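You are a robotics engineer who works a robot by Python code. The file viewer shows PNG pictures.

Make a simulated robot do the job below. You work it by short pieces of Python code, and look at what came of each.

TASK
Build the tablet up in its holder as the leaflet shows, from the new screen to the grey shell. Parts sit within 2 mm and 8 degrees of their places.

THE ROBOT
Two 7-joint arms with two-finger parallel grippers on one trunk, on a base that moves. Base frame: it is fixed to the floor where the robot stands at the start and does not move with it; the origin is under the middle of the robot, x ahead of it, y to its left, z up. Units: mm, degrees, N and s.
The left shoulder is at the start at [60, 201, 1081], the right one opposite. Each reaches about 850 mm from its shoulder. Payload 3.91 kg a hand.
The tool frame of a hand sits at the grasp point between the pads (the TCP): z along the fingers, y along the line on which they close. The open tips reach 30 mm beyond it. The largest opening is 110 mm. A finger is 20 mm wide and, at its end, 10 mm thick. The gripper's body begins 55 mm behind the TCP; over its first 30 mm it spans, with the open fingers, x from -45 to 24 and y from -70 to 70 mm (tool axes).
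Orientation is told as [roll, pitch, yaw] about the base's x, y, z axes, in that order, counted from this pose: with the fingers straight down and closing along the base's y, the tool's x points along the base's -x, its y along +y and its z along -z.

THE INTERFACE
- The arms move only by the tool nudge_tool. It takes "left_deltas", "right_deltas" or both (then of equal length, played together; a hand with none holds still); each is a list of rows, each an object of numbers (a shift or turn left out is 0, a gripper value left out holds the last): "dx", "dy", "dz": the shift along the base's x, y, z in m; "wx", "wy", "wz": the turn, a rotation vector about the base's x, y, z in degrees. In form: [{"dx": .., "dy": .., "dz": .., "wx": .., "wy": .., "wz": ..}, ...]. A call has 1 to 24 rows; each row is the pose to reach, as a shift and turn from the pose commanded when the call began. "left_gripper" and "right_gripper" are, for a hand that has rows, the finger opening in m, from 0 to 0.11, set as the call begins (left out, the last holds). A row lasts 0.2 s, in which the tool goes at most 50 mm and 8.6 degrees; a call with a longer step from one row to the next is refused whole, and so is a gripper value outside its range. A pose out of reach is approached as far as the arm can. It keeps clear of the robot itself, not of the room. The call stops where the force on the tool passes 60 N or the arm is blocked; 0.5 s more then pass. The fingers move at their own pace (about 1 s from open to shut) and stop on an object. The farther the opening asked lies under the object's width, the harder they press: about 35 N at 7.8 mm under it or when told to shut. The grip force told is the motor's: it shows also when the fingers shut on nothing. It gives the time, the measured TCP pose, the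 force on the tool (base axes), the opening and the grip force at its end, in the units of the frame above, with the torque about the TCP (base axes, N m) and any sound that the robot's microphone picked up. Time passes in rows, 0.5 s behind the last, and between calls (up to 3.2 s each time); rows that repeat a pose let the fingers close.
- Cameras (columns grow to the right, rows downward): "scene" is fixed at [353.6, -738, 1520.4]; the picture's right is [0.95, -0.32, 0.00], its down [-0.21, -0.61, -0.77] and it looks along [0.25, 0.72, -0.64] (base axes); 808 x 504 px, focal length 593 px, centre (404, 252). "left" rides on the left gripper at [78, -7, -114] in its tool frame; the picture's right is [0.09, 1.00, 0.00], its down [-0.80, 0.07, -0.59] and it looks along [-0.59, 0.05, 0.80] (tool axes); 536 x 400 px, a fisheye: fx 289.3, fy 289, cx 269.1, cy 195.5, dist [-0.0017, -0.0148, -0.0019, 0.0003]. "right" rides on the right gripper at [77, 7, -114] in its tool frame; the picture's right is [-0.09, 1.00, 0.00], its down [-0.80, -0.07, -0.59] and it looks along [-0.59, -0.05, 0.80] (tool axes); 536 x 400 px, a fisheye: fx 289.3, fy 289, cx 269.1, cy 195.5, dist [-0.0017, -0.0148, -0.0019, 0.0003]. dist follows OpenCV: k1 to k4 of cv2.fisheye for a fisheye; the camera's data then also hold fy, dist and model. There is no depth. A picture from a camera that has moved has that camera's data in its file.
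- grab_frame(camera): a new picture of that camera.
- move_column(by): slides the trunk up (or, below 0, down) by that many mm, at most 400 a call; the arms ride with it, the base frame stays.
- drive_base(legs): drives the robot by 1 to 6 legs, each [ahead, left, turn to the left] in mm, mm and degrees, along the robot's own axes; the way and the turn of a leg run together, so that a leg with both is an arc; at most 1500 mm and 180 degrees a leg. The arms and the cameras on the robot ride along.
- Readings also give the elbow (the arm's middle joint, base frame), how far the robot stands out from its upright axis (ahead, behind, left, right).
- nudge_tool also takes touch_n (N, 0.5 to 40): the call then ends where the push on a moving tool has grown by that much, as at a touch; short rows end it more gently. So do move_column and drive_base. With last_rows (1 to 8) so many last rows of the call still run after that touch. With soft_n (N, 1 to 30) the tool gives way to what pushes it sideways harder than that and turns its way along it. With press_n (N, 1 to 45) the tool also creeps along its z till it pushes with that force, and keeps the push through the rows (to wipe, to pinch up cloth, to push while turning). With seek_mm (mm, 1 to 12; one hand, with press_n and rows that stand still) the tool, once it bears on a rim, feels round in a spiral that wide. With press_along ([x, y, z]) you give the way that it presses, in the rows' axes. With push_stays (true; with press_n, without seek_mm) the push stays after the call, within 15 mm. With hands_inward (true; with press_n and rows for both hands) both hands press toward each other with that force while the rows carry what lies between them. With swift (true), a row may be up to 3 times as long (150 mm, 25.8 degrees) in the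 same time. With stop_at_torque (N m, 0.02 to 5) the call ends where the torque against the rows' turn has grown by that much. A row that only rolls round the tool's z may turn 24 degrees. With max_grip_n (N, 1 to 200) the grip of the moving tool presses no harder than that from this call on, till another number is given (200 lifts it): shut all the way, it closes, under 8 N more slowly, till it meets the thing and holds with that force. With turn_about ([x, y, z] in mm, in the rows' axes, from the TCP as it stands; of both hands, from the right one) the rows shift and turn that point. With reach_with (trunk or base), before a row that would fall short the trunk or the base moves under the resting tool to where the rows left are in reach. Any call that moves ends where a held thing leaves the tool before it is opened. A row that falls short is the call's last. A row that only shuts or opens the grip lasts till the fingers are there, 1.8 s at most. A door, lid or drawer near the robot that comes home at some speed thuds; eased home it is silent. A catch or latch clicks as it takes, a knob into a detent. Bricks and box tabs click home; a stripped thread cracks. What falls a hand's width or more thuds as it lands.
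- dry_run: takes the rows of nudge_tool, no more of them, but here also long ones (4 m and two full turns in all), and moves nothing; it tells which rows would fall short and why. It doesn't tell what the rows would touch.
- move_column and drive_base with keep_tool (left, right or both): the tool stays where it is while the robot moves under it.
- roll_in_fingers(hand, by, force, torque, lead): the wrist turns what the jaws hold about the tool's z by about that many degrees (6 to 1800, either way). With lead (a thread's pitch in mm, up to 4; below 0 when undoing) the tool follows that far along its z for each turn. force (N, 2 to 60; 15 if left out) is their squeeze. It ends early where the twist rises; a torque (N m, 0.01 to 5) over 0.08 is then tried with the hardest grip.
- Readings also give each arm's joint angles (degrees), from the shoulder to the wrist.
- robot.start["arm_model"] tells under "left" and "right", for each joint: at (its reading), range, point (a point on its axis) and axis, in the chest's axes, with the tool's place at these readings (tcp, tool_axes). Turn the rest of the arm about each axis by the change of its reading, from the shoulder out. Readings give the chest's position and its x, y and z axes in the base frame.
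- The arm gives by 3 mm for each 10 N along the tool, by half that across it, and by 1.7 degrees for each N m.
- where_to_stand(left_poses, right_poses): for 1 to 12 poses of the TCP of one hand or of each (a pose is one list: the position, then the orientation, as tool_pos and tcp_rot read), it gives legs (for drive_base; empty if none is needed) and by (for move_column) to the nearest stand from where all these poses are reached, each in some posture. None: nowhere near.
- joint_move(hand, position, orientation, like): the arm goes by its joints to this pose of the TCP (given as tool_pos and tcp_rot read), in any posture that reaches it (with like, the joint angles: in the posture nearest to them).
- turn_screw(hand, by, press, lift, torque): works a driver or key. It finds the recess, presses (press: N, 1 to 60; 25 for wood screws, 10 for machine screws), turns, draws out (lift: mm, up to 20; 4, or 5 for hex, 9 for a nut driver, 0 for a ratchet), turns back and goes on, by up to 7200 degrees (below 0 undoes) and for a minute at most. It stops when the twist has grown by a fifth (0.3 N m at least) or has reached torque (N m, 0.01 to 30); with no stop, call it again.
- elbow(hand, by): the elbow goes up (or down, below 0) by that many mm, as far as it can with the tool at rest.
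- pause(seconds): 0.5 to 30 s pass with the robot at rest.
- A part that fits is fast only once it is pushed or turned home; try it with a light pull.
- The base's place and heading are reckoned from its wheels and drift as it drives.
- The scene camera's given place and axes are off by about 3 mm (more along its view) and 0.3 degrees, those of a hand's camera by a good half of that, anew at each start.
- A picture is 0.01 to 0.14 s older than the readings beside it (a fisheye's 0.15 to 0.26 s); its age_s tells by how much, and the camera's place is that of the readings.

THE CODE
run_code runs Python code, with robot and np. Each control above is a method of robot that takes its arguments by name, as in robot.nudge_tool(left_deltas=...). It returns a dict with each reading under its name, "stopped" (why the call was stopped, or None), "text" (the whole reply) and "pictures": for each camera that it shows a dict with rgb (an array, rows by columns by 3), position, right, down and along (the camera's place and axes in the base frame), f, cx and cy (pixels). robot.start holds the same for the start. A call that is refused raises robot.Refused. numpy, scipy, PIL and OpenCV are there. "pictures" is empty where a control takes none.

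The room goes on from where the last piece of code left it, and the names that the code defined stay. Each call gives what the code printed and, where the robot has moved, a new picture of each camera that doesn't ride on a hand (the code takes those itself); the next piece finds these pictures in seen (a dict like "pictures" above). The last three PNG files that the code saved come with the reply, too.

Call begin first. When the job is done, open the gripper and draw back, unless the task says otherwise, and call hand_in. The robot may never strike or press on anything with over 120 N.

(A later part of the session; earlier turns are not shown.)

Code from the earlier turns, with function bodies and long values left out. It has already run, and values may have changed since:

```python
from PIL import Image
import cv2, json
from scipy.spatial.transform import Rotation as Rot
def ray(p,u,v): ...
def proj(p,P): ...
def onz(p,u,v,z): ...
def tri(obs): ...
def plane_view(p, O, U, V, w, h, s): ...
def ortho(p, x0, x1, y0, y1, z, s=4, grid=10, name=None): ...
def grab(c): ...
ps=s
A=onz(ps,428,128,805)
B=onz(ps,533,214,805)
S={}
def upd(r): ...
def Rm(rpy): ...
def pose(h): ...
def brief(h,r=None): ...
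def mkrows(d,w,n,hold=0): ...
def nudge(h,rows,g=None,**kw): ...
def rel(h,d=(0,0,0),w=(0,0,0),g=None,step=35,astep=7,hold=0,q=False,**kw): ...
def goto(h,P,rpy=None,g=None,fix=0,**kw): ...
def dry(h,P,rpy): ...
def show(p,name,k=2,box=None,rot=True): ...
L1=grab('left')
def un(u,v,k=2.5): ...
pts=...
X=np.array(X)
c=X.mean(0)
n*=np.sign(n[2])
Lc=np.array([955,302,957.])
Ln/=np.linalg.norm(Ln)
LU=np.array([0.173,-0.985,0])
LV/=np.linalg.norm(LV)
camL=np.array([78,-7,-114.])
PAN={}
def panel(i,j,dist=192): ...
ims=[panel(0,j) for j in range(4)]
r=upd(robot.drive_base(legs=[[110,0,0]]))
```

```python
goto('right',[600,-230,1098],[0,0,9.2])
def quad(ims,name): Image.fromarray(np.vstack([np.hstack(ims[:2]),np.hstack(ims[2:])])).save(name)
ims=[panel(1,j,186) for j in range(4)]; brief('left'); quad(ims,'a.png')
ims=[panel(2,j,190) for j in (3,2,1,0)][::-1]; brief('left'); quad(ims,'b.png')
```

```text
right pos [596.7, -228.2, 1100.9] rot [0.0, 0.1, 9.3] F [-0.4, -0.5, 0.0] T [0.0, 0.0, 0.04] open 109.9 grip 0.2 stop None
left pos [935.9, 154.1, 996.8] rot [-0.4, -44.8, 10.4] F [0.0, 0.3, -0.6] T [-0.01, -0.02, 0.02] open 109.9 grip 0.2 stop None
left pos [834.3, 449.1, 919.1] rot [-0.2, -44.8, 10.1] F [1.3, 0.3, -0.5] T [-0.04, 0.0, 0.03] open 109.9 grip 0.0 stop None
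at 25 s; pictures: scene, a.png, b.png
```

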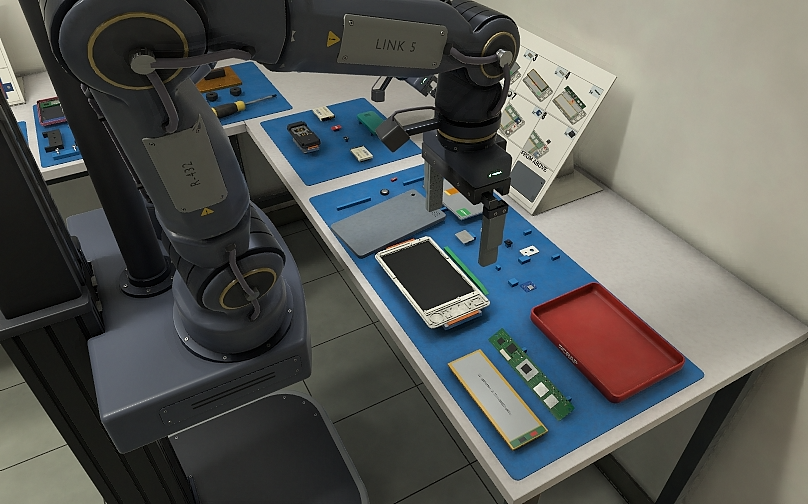

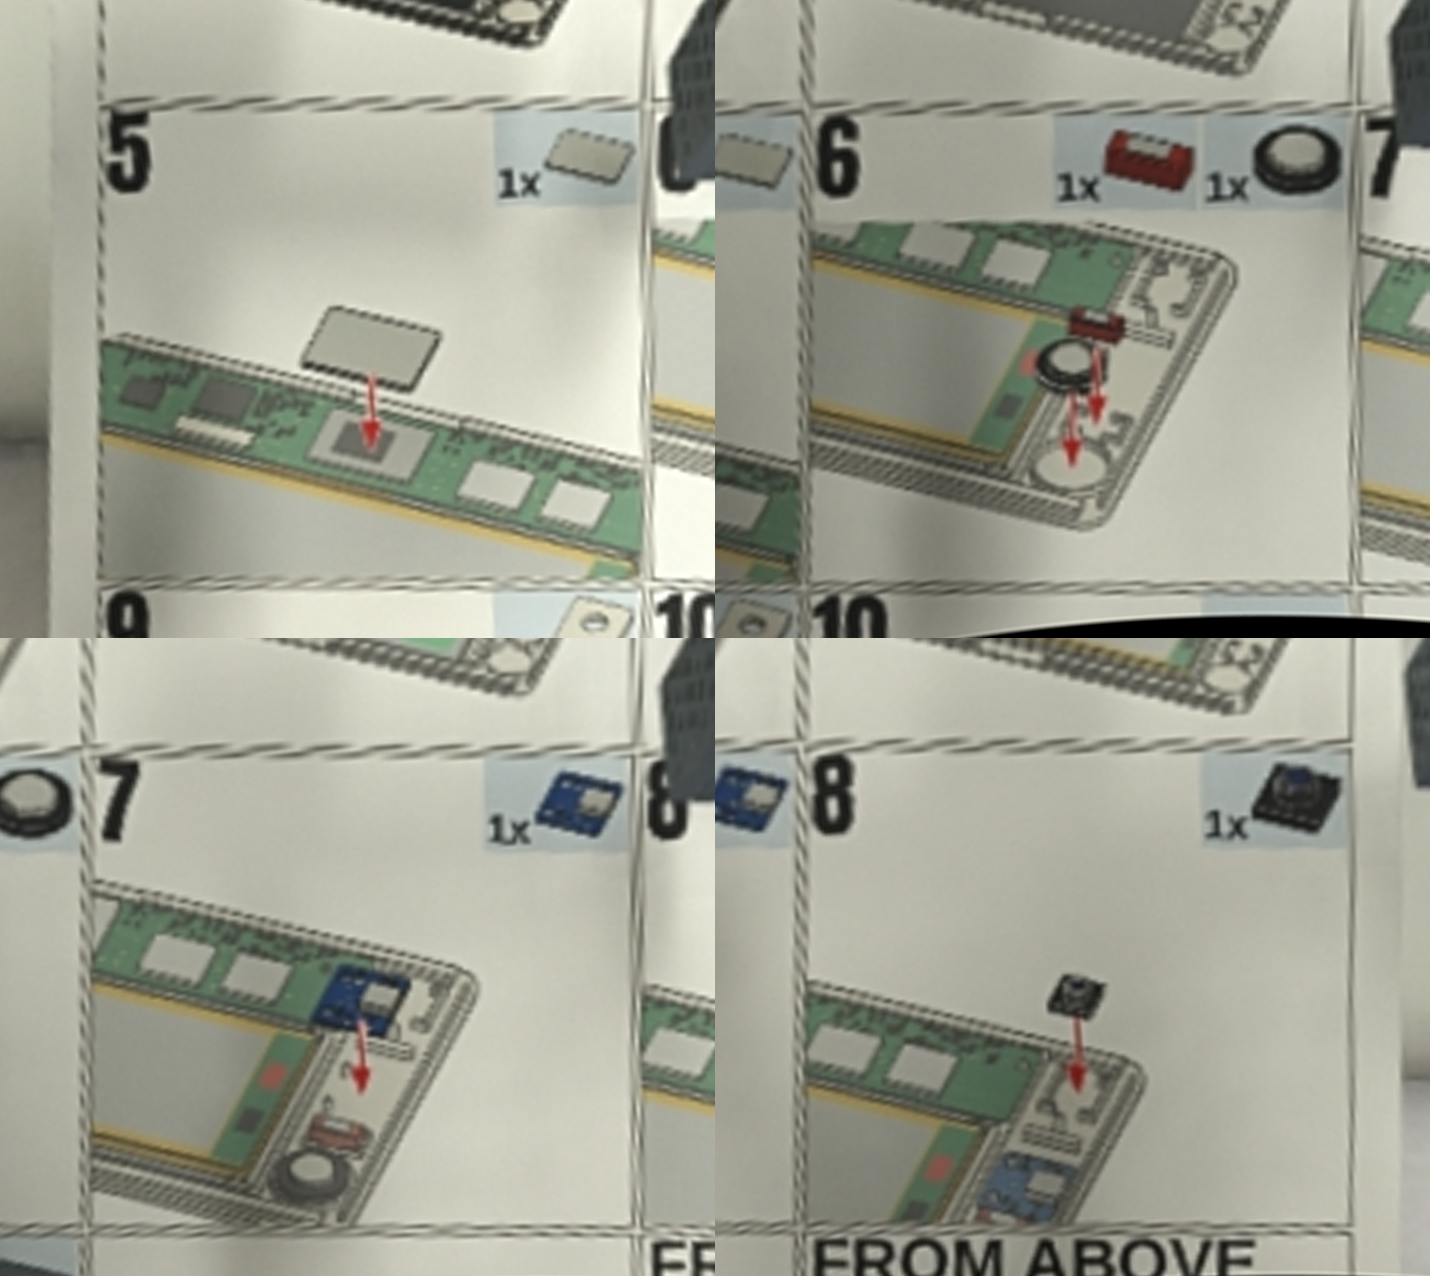

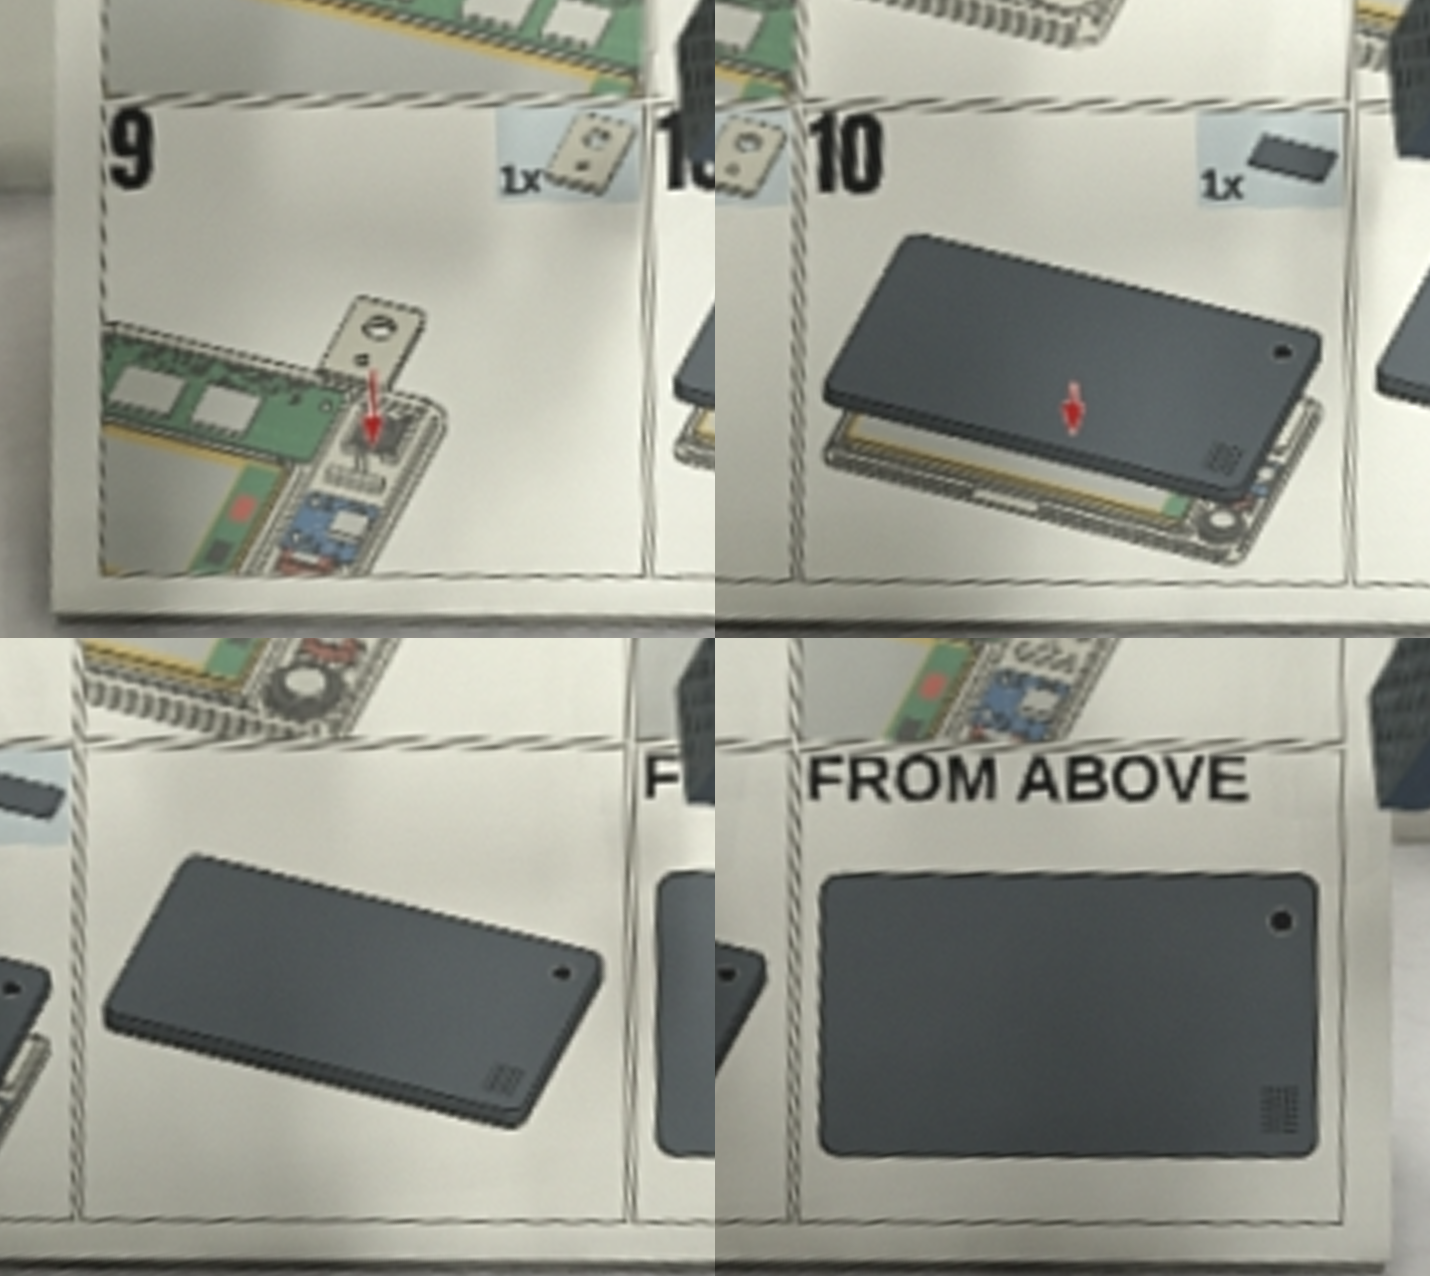

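```python
YAW=9.3
def Rz(a): return Rot.from_euler('z',a,degrees=True).as_matrix()
TT=Rz(YAW)
def W(u,v,z): return TT@np.array([u,v,z],float)   # table frame -> base
def Tb(P): return TT.T@np.asarray(P,float)
def top(p,u0,u1,v0,v1,z,s=4,grid=10,name=None,lines=False):
    im=plane_view(p,W(u1,v1,z),TT@[0,-1,0],TT@[-1,0,0],v1-v0,u1-u0,s).copy()
    if grid:
        ov=im.copy()
        for x in np.arange(np.ceil(u0/grid)*grid,u1,grid):
            r=int(round((u1-x)*s-.5)); cv2.line(im,(0,r),(8,r),(255,255,0),1); cv2.putText(im,'%d'%x,(10,r+4),0,0.4,(255,255,0),1)
        for y in np.arange(np.ceil(v0/grid)*grid,v1,grid):
            c=int(round((v1-y)*s-.5)); cv2.line(im,(c,0),(c,8),(255,255,0),1); cv2.putText(im,'%d'%y,(c-12,20),0,0.4,(255,255,0),1)
    if name: Image.fromarray(im).save(name)
    return im
top(ps,500,920,-560,260,806,s=1.7,grid=20,name='a.png')
goto('left',[740,400,1000],[0,-30,YAW],q=True)
goto('left',W(640,130,960),[0,0,YAW])
V=[]
def snap(h):
    p=grab(h); p['tcp']=pose(h); p['hand']=h; p['open']=S[h+'_opening']; V.append(p); return p
p=snap('left'); show(p,'b.png',2.5,(0,0,536,240))
```

```text
left pos [612.2, 232.5, 959.4] rot [0.3, -0.2, 9.5] F [-0.1, 0.2, -0.2] T [0.01, 0.0, 0.01] open 109.9 grip 0.0 stop None
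at 29 s; pictures: scene, a.png, b.png
```

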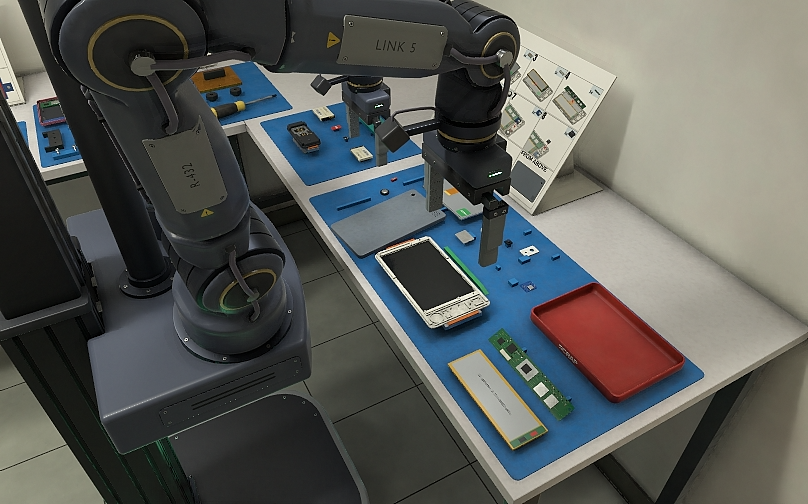

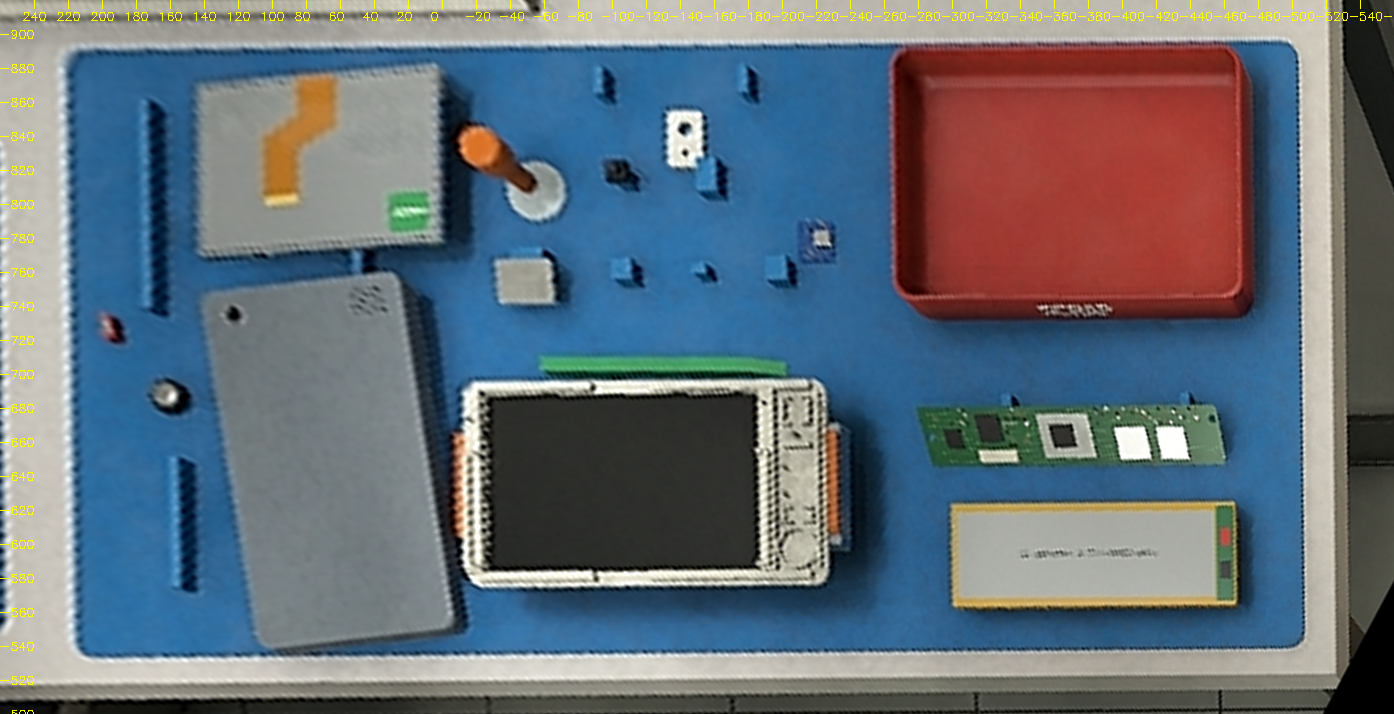

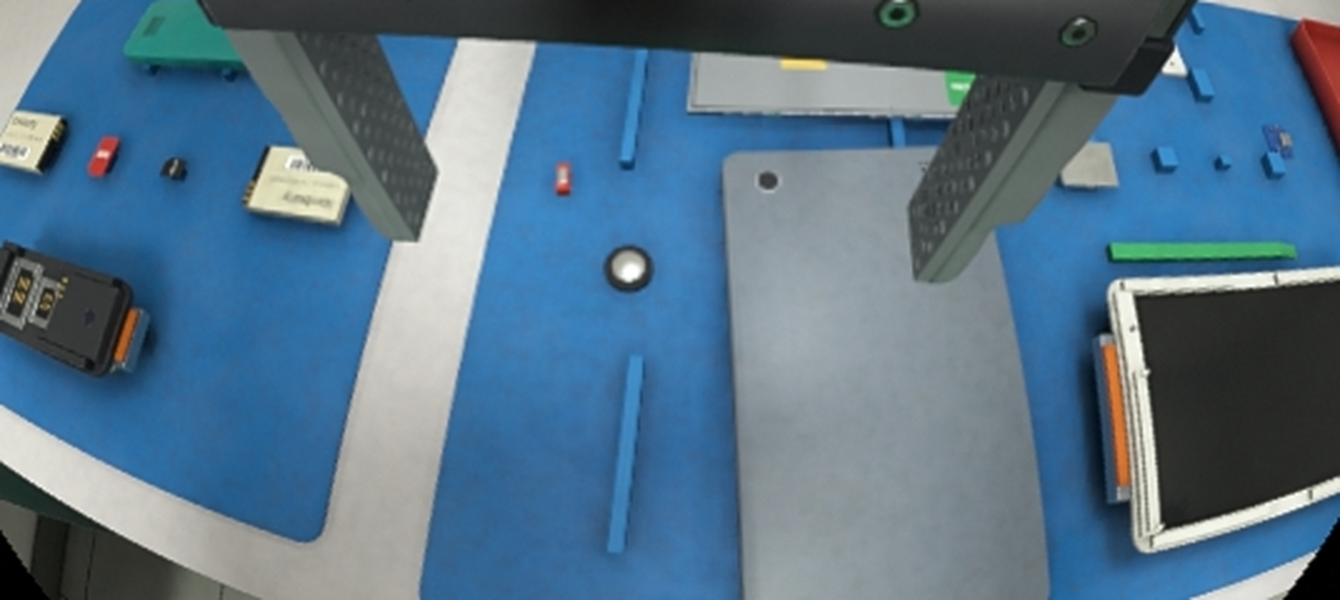

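```python
goto('right',W(600,-400,1050),[0,0,YAW],q=True)
ims=[]
for (u,v,z) in [(800,60,920),(790,-60,930),(790,-160,900),(640,-190,900),(630,-120,920),(630,-40,900)]:
    goto('left',W(u,v,z),[0,0,YAW],hold=1)
    p=snap('left'); ims.append(np.array(Image.fromarray(p['rgb'][:230]).resize((1340,575),Image.LANCZOS).rotate(180)))
Image.fromarray(np.vstack(ims[:3])).save('a.png');Image.fromarray(np.vstack(ims[3:])).save('b.png')
```

```text
left pos [777.5, 190.5, 918.6] rot [0.2, 0.2, 9.0] F [-0.2, 0.5, 0.2] T [0.03, 0.01, 0.0] open 109.9 grip 0.0 stop None
left pos [789.9, 67.4, 928.3] rot [-0.2, 0.2, 9.7] F [0.0, -0.4, 1.0] T [0.04, -0.02, 0.0] open 109.9 grip 0.1 stop None
left pos [806.1, -29.6, 901.3] rot [-0.1, 0.2, 9.2] F [0.4, 0.1, -0.6] T [0.03, -0.01, -0.02] open 109.9 grip 0.0 stop None
left pos [665.4, -85.3, 900.5] rot [0.3, -0.1, 9.1] F [-0.2, -0.9, 0.2] T [-0.02, -0.01, -0.02] open 109.9 grip 0.0 stop None
left pos [639.7, -17.5, 922.5] rot [-0.2, 0.0, 9.1] F [-0.6, -0.9, -0.4] T [0.02, 0.02, 0.03] open 109.9 grip 0.1 stop None
left pos [626.9, 63.7, 900.0] rot [-0.1, -0.1, 9.5] F [0.5, 1.3, -0.7] T [-0.02, -0.02, 0.0] open 109.9 grip 0.1 stop None
at 39 s; pictures: scene, a.png, b.png
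```

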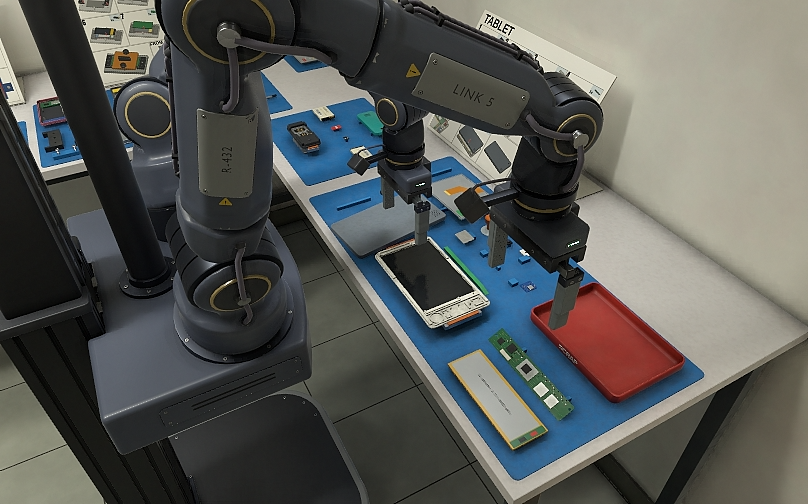

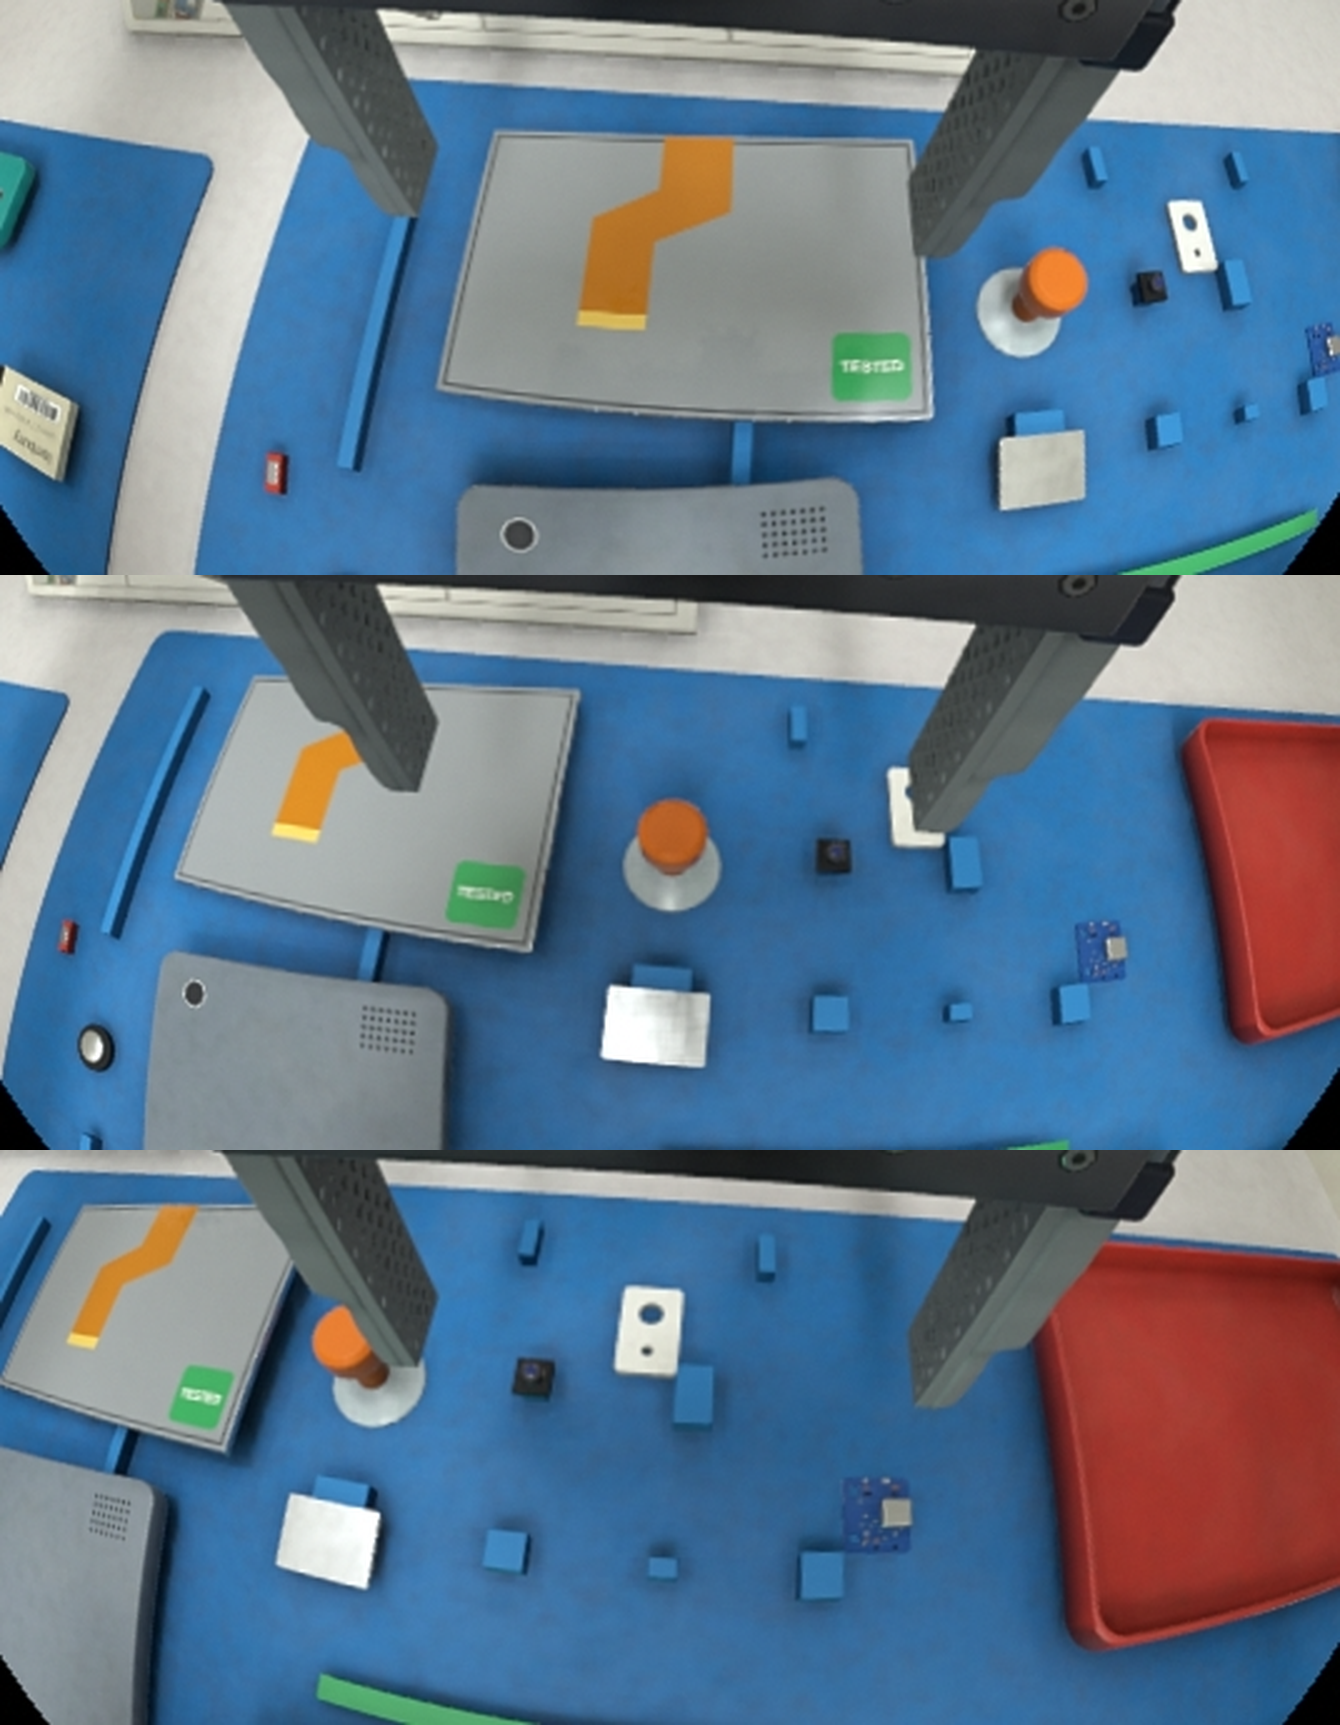

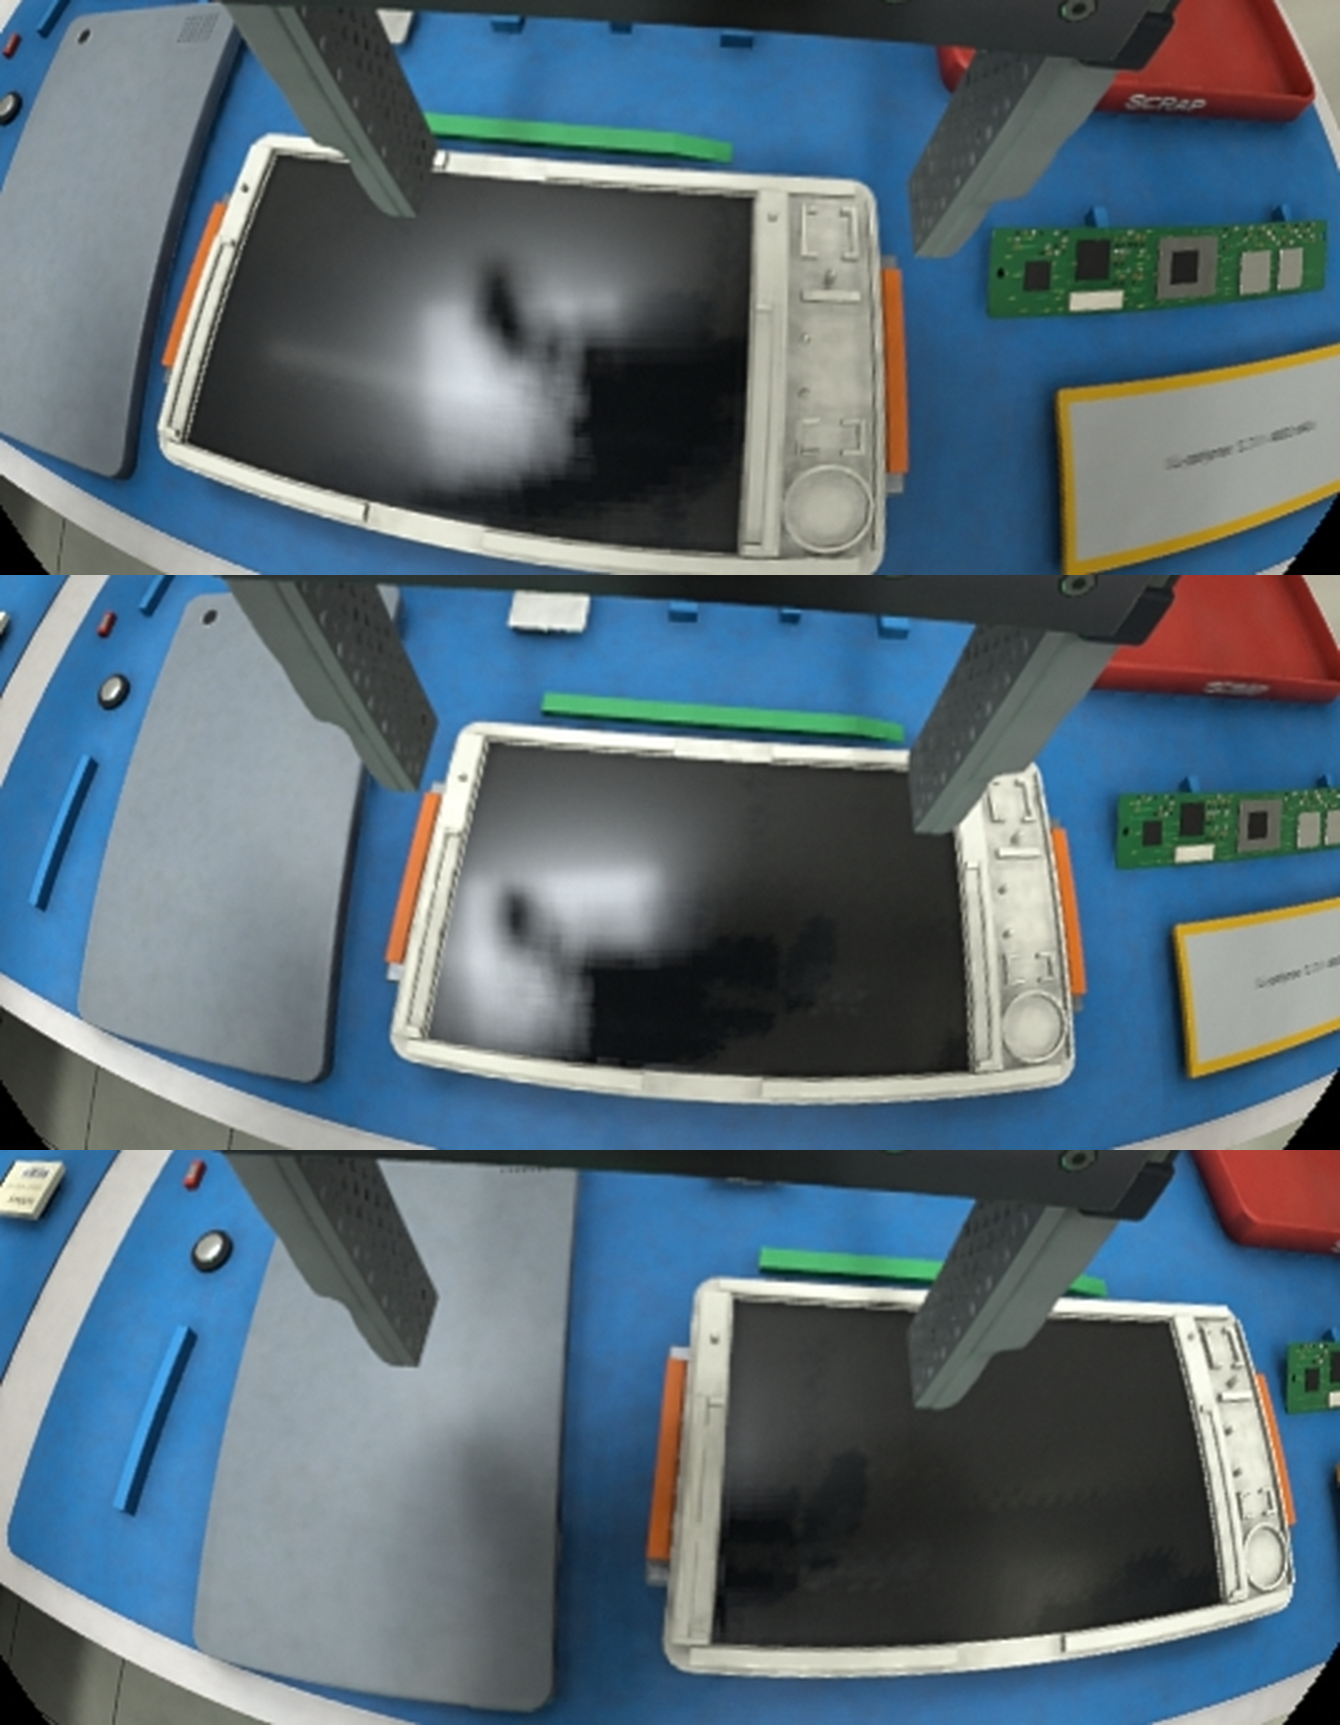

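```python
def strip(ps_,name,k=1.3,cols=2):
    ims=[np.array(Image.fromarray(p['rgb'][:230]).resize((int(536*k),int(230*k)),Image.LANCZOS).rotate(180)) for p in ps_]
    while len(ims)%cols: ims.append(ims[0]*0)
    Image.fromarray(np.vstack([np.hstack(ims[i:i+cols]) for i in range(0,len(ims),cols)])).save(name)
n0=len(V)
for (u,v,z,rpy) in [(660,-40,930,[0,0,-45]),(660,-110,920,[0,0,-90]),(640,-210,910,[0,0,-90]),(780,-130,920,[0,0,-90]),(800,40,930,[0,0,-90]),(760,-60,950,[0,15,-40]),(740,-100,940,[0,-20,0]),(720,0,930,[0,0,45]),(780,60,930,[0,0,80]),(680,120,920,[0,0,80])]:
    R=TT@Rm(rpy)
    goto('left',W(u,v,z),R,hold=1)
    snap('left')
strip(V[n0:],'a.png'); print(S['left_joint angles'])
```

```text
left pos [657.4, 66.7, 927.5] rot [0.1, 0.0, -35.5] F [0.2, 1.2, -0.2] T [0.02, 0.01, 0.0] open 109.9 grip 0.0 stop None
left pos [669.3, 0.2, 919.8] rot [0.0, 0.0, -81.0] F [-0.4, 0.6, 0.7] T [0.0, 0.0, 0.01] open 109.9 grip 0.0 stop None
left pos [664.4, -107.0, 911.3] rot [0.0, 0.0, -81.0] F [0.7, 0.0, 0.3] T [-0.03, 0.02, 0.0] open 109.9 grip 0.0 stop None
left pos [793.3, 1.2, 921.1] rot [-0.1, 0.2, -80.5] F [-0.6, -0.3, -0.1] T [0.02, -0.02, 0.01] open 109.9 grip 0.0 stop None
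left pos [781.8, 169.0, 927.6] rot [-0.2, -0.4, -80.5] F [0.5, -0.5, 0.1] T [0.0, -0.02, -0.01] open 109.9 grip 0.1 stop None
left pos [760.3, 62.6, 950.1] rot [0.2, 15.1, -30.7] F [0.2, 0.2, 0.5] T [0.02, 0.02, 0.02] open 109.9 grip 0.0 stop None
left pos [745.7, 21.9, 940.5] rot [-0.1, -20.0, 9.7] F [-0.9, -0.4, 1.4] T [0.0, 0.01, -0.01] open 109.9 grip 0.0 stop None
left pos [710.5, 116.0, 930.1] rot [0.2, -0.1, 54.1] F [0.1, 0.6, 0.5] T [0.01, -0.01, 0.01] open 109.9 grip 0.1 stop None
left pos [759.8, 184.0, 929.3] rot [-0.1, 0.2, 89.1] F [-0.2, 0.6, 0.6] T [0.03, 0.04, -0.01] open 109.9 grip 0.1 stop None
left pos [651.9, 228.9, 921.4] rot [-0.2, 0.1, 89.4] F [-0.5, 0.2, 0.1] T [0.0, 0.03, 0.01] open 109.9 grip 0.0 stop None
[-5.4, 36.6, 5.9, 105.7, -32.9, 46.4, 115.1]
at 57 s; pictures: scene, a.png
```

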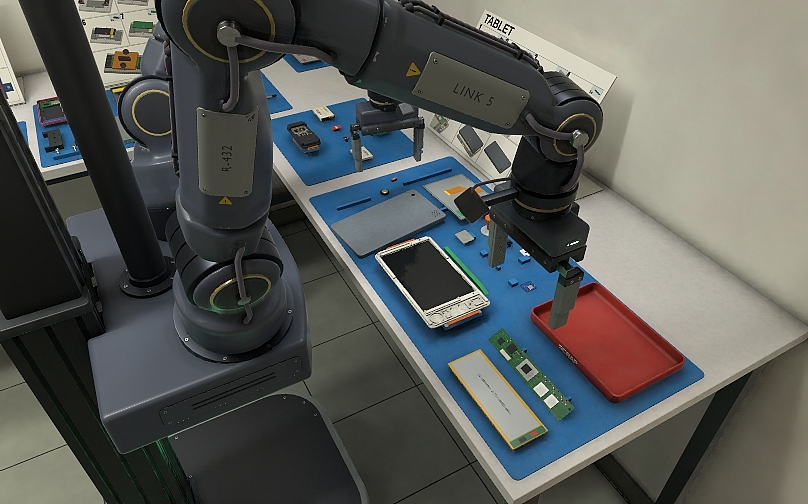

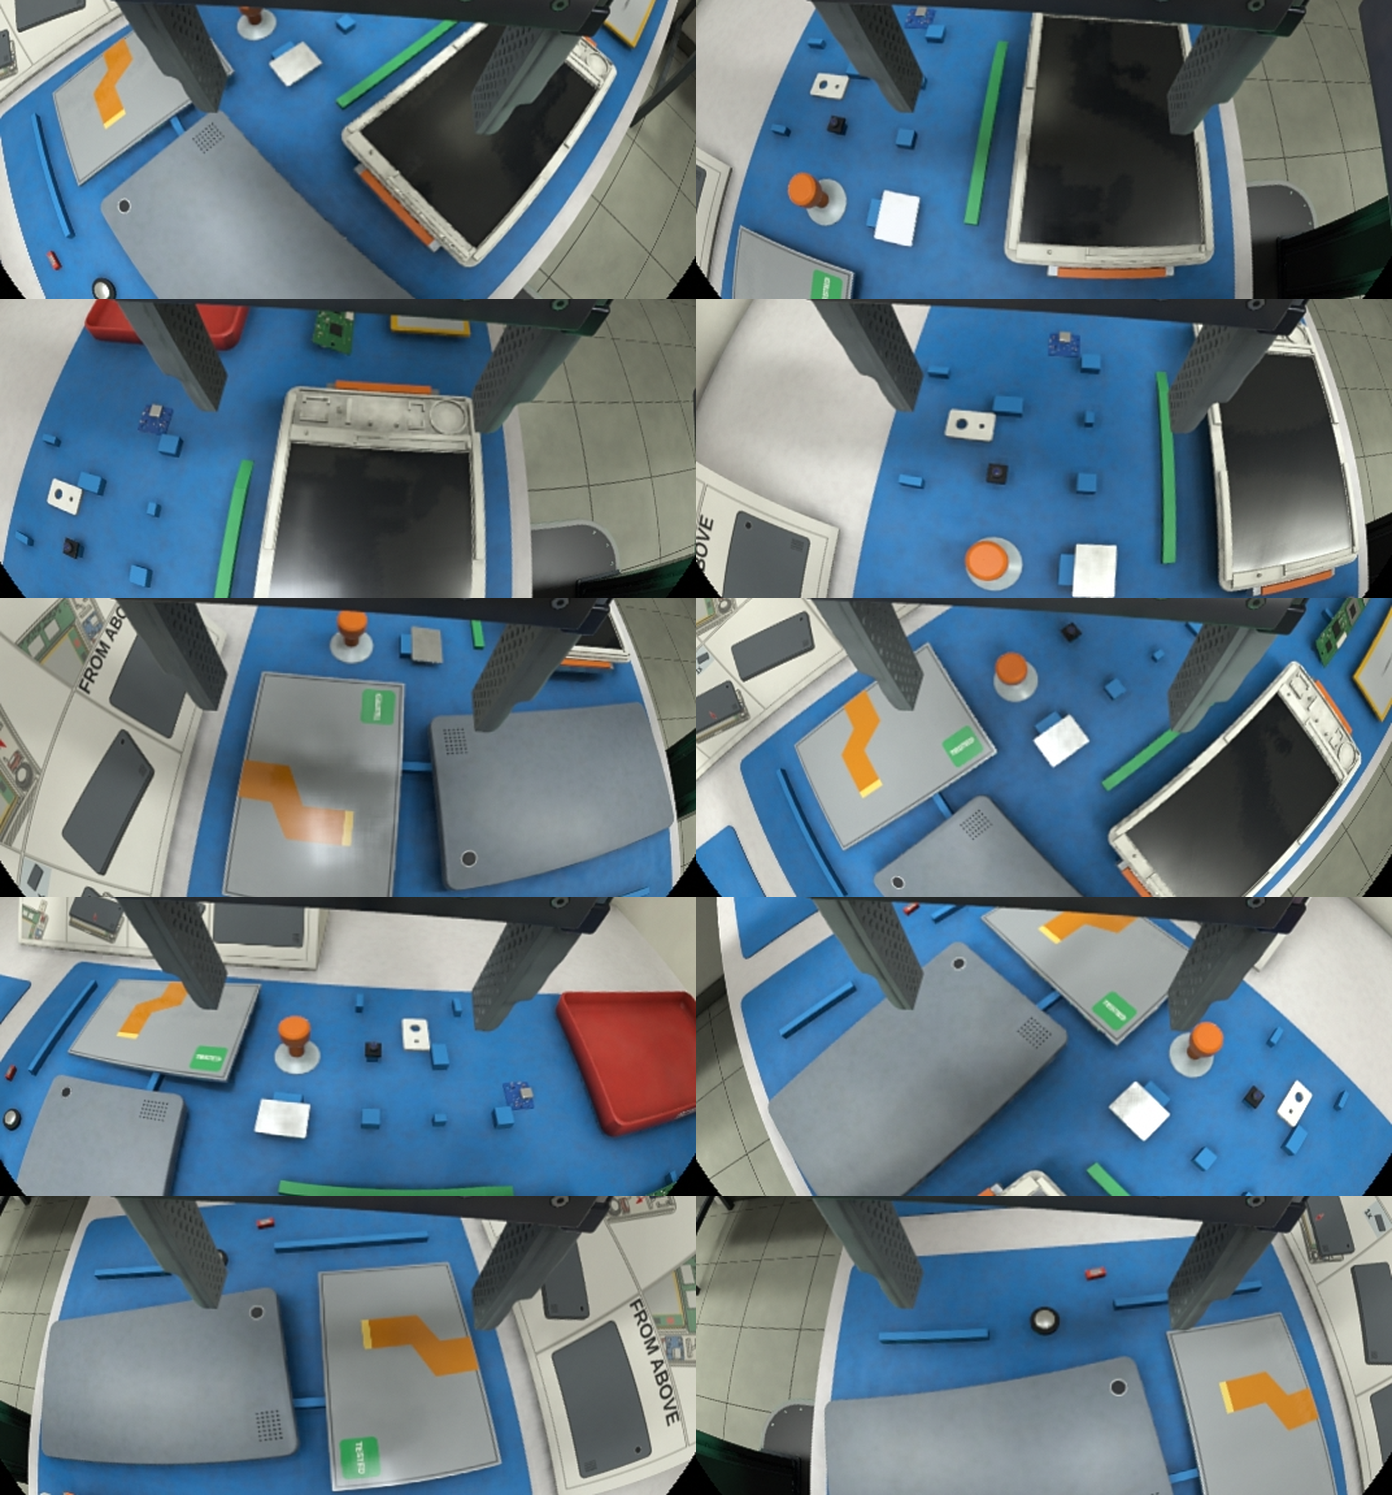

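```python
goto('left',W(600,260,1020),TT@Rm([0,0,0]))
n1=len(V)
for (u,v,z,rpy) in [(640,-385,930,[0,0,0]),(620,-370,910,[0,0,60]),(640,-330,910,[0,0,90]),(630,-200,910,[0,0,90]),(630,-90,920,[0,0,90]),(780,-110,930,[0,0,90]),(790,-20,940,[0,0,60]),(780,-40,940,[0,-20,20]),(790,-150,910,[0,0,0]),(760,-100,950,[0,12,-30]),(650,-190,900,[0,0,0]),(650,-220,910,[0,0,-45]),(640,-300,920,[0,0,-70]),(630,-300,900,[0,0,0])]:
    R=TT@Rm(rpy)
    goto('right',W(u,v,z),R,hold=1)
    snap('right')
strip(V[n1:n1+8],'a.png');strip(V[n1+8:],'b.png'); print(S['right_joint angles'])
```

```text
left pos [549.8, 353.0, 1019.1] rot [0.1, -0.3, 9.1] F [0.3, 0.4, -0.2] T [-0.02, 0.0, -0.02] open 109.9 grip 0.0 stop None
right pos [690.2, -280.5, 931.8] rot [0.0, 0.0, 9.2] F [0.3, -0.4, -0.2] T [-0.01, 0.0, 0.0] open 109.9 grip 0.1 stop None
right pos [674.6, -263.6, 909.9] rot [0.0, 0.0, 69.7] F [-0.4, -0.6, 0.3] T [0.0, -0.02, 0.0] open 109.9 grip 0.0 stop None
right pos [684.3, -220.6, 909.5] rot [0.2, -0.2, 99.3] F [0.7, -0.1, -0.7] T [0.05, -0.02, -0.02] open 109.9 grip 0.1 stop None
right pos [650.4, -99.5, 910.8] rot [-0.2, 0.0, 99.3] F [-0.2, 0.2, -0.6] T [-0.01, -0.03, 0.01] open 109.9 grip 0.1 stop None
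right pos [642.0, 16.1, 919.2] rot [-0.2, -0.1, 99.3] F [0.1, 0.0, 0.3] T [0.02, -0.01, 0.0] open 109.9 grip 0.0 stop None
right pos [785.7, 16.2, 929.1] rot [0.1, 0.1, 99.5] F [0.1, -0.2, 0.0] T [0.02, 0.01, 0.02] open 109.9 grip 0.3 stop None
right pos [784.1, 108.6, 938.7] rot [0.0, 0.1, 69.0] F [0.2, 0.2, 0.1] T [-0.02, 0.0, -0.03] open 109.9 grip 0.0 stop None
right pos [777.4, 87.1, 942.6] rot [0.2, -19.9, 29.0] F [0.3, 0.4, -0.8] T [0.02, 0.0, -0.03] open 109.9 grip 0.1 stop None
right pos [801.7, -21.3, 912.1] rot [-0.2, -0.2, 9.3] F [-0.3, 1.0, -0.7] T [0.03, -0.01, 0.04] open 109.9 grip 0.1 stop None
right pos [767.7, 25.4, 946.7] rot [0.1, 11.8, -20.6] F [-0.7, -0.7, -0.2] T [0.02, 0.03, -0.02] open 109.9 grip 0.0 stop None
right pos [673.1, -82.6, 899.6] rot [0.0, 0.2, 9.7] F [0.2, -0.1, 0.0] T [-0.01, -0.01, 0.03] open 109.9 grip 0.0 stop None
right pos [677.1, -112.0, 912.0] rot [-0.1, 0.0, -36.2] F [-1.4, 0.2, -0.1] T [0.04, -0.01, -0.02] open 109.9 grip 0.1 stop None
right pos [678.8, -195.0, 918.1] rot [0.0, -0.1, -60.6] F [0.3, 0.3, -0.9] T [0.0, 0.02, 0.02] open 109.9 grip 0.1 stop None
right pos [671.3, -193.3, 899.1] rot [0.0, 0.2, 9.5] F [0.7, -0.2, -0.5] T [-0.02, 0.01, 0.03] open 109.9 grip 0.1 stop None
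[-7.8, 29.5, -22.0, 115.4, -16.2, 34.1, 1.7]
at 83 s; pictures: scene, a.png, b.png
```

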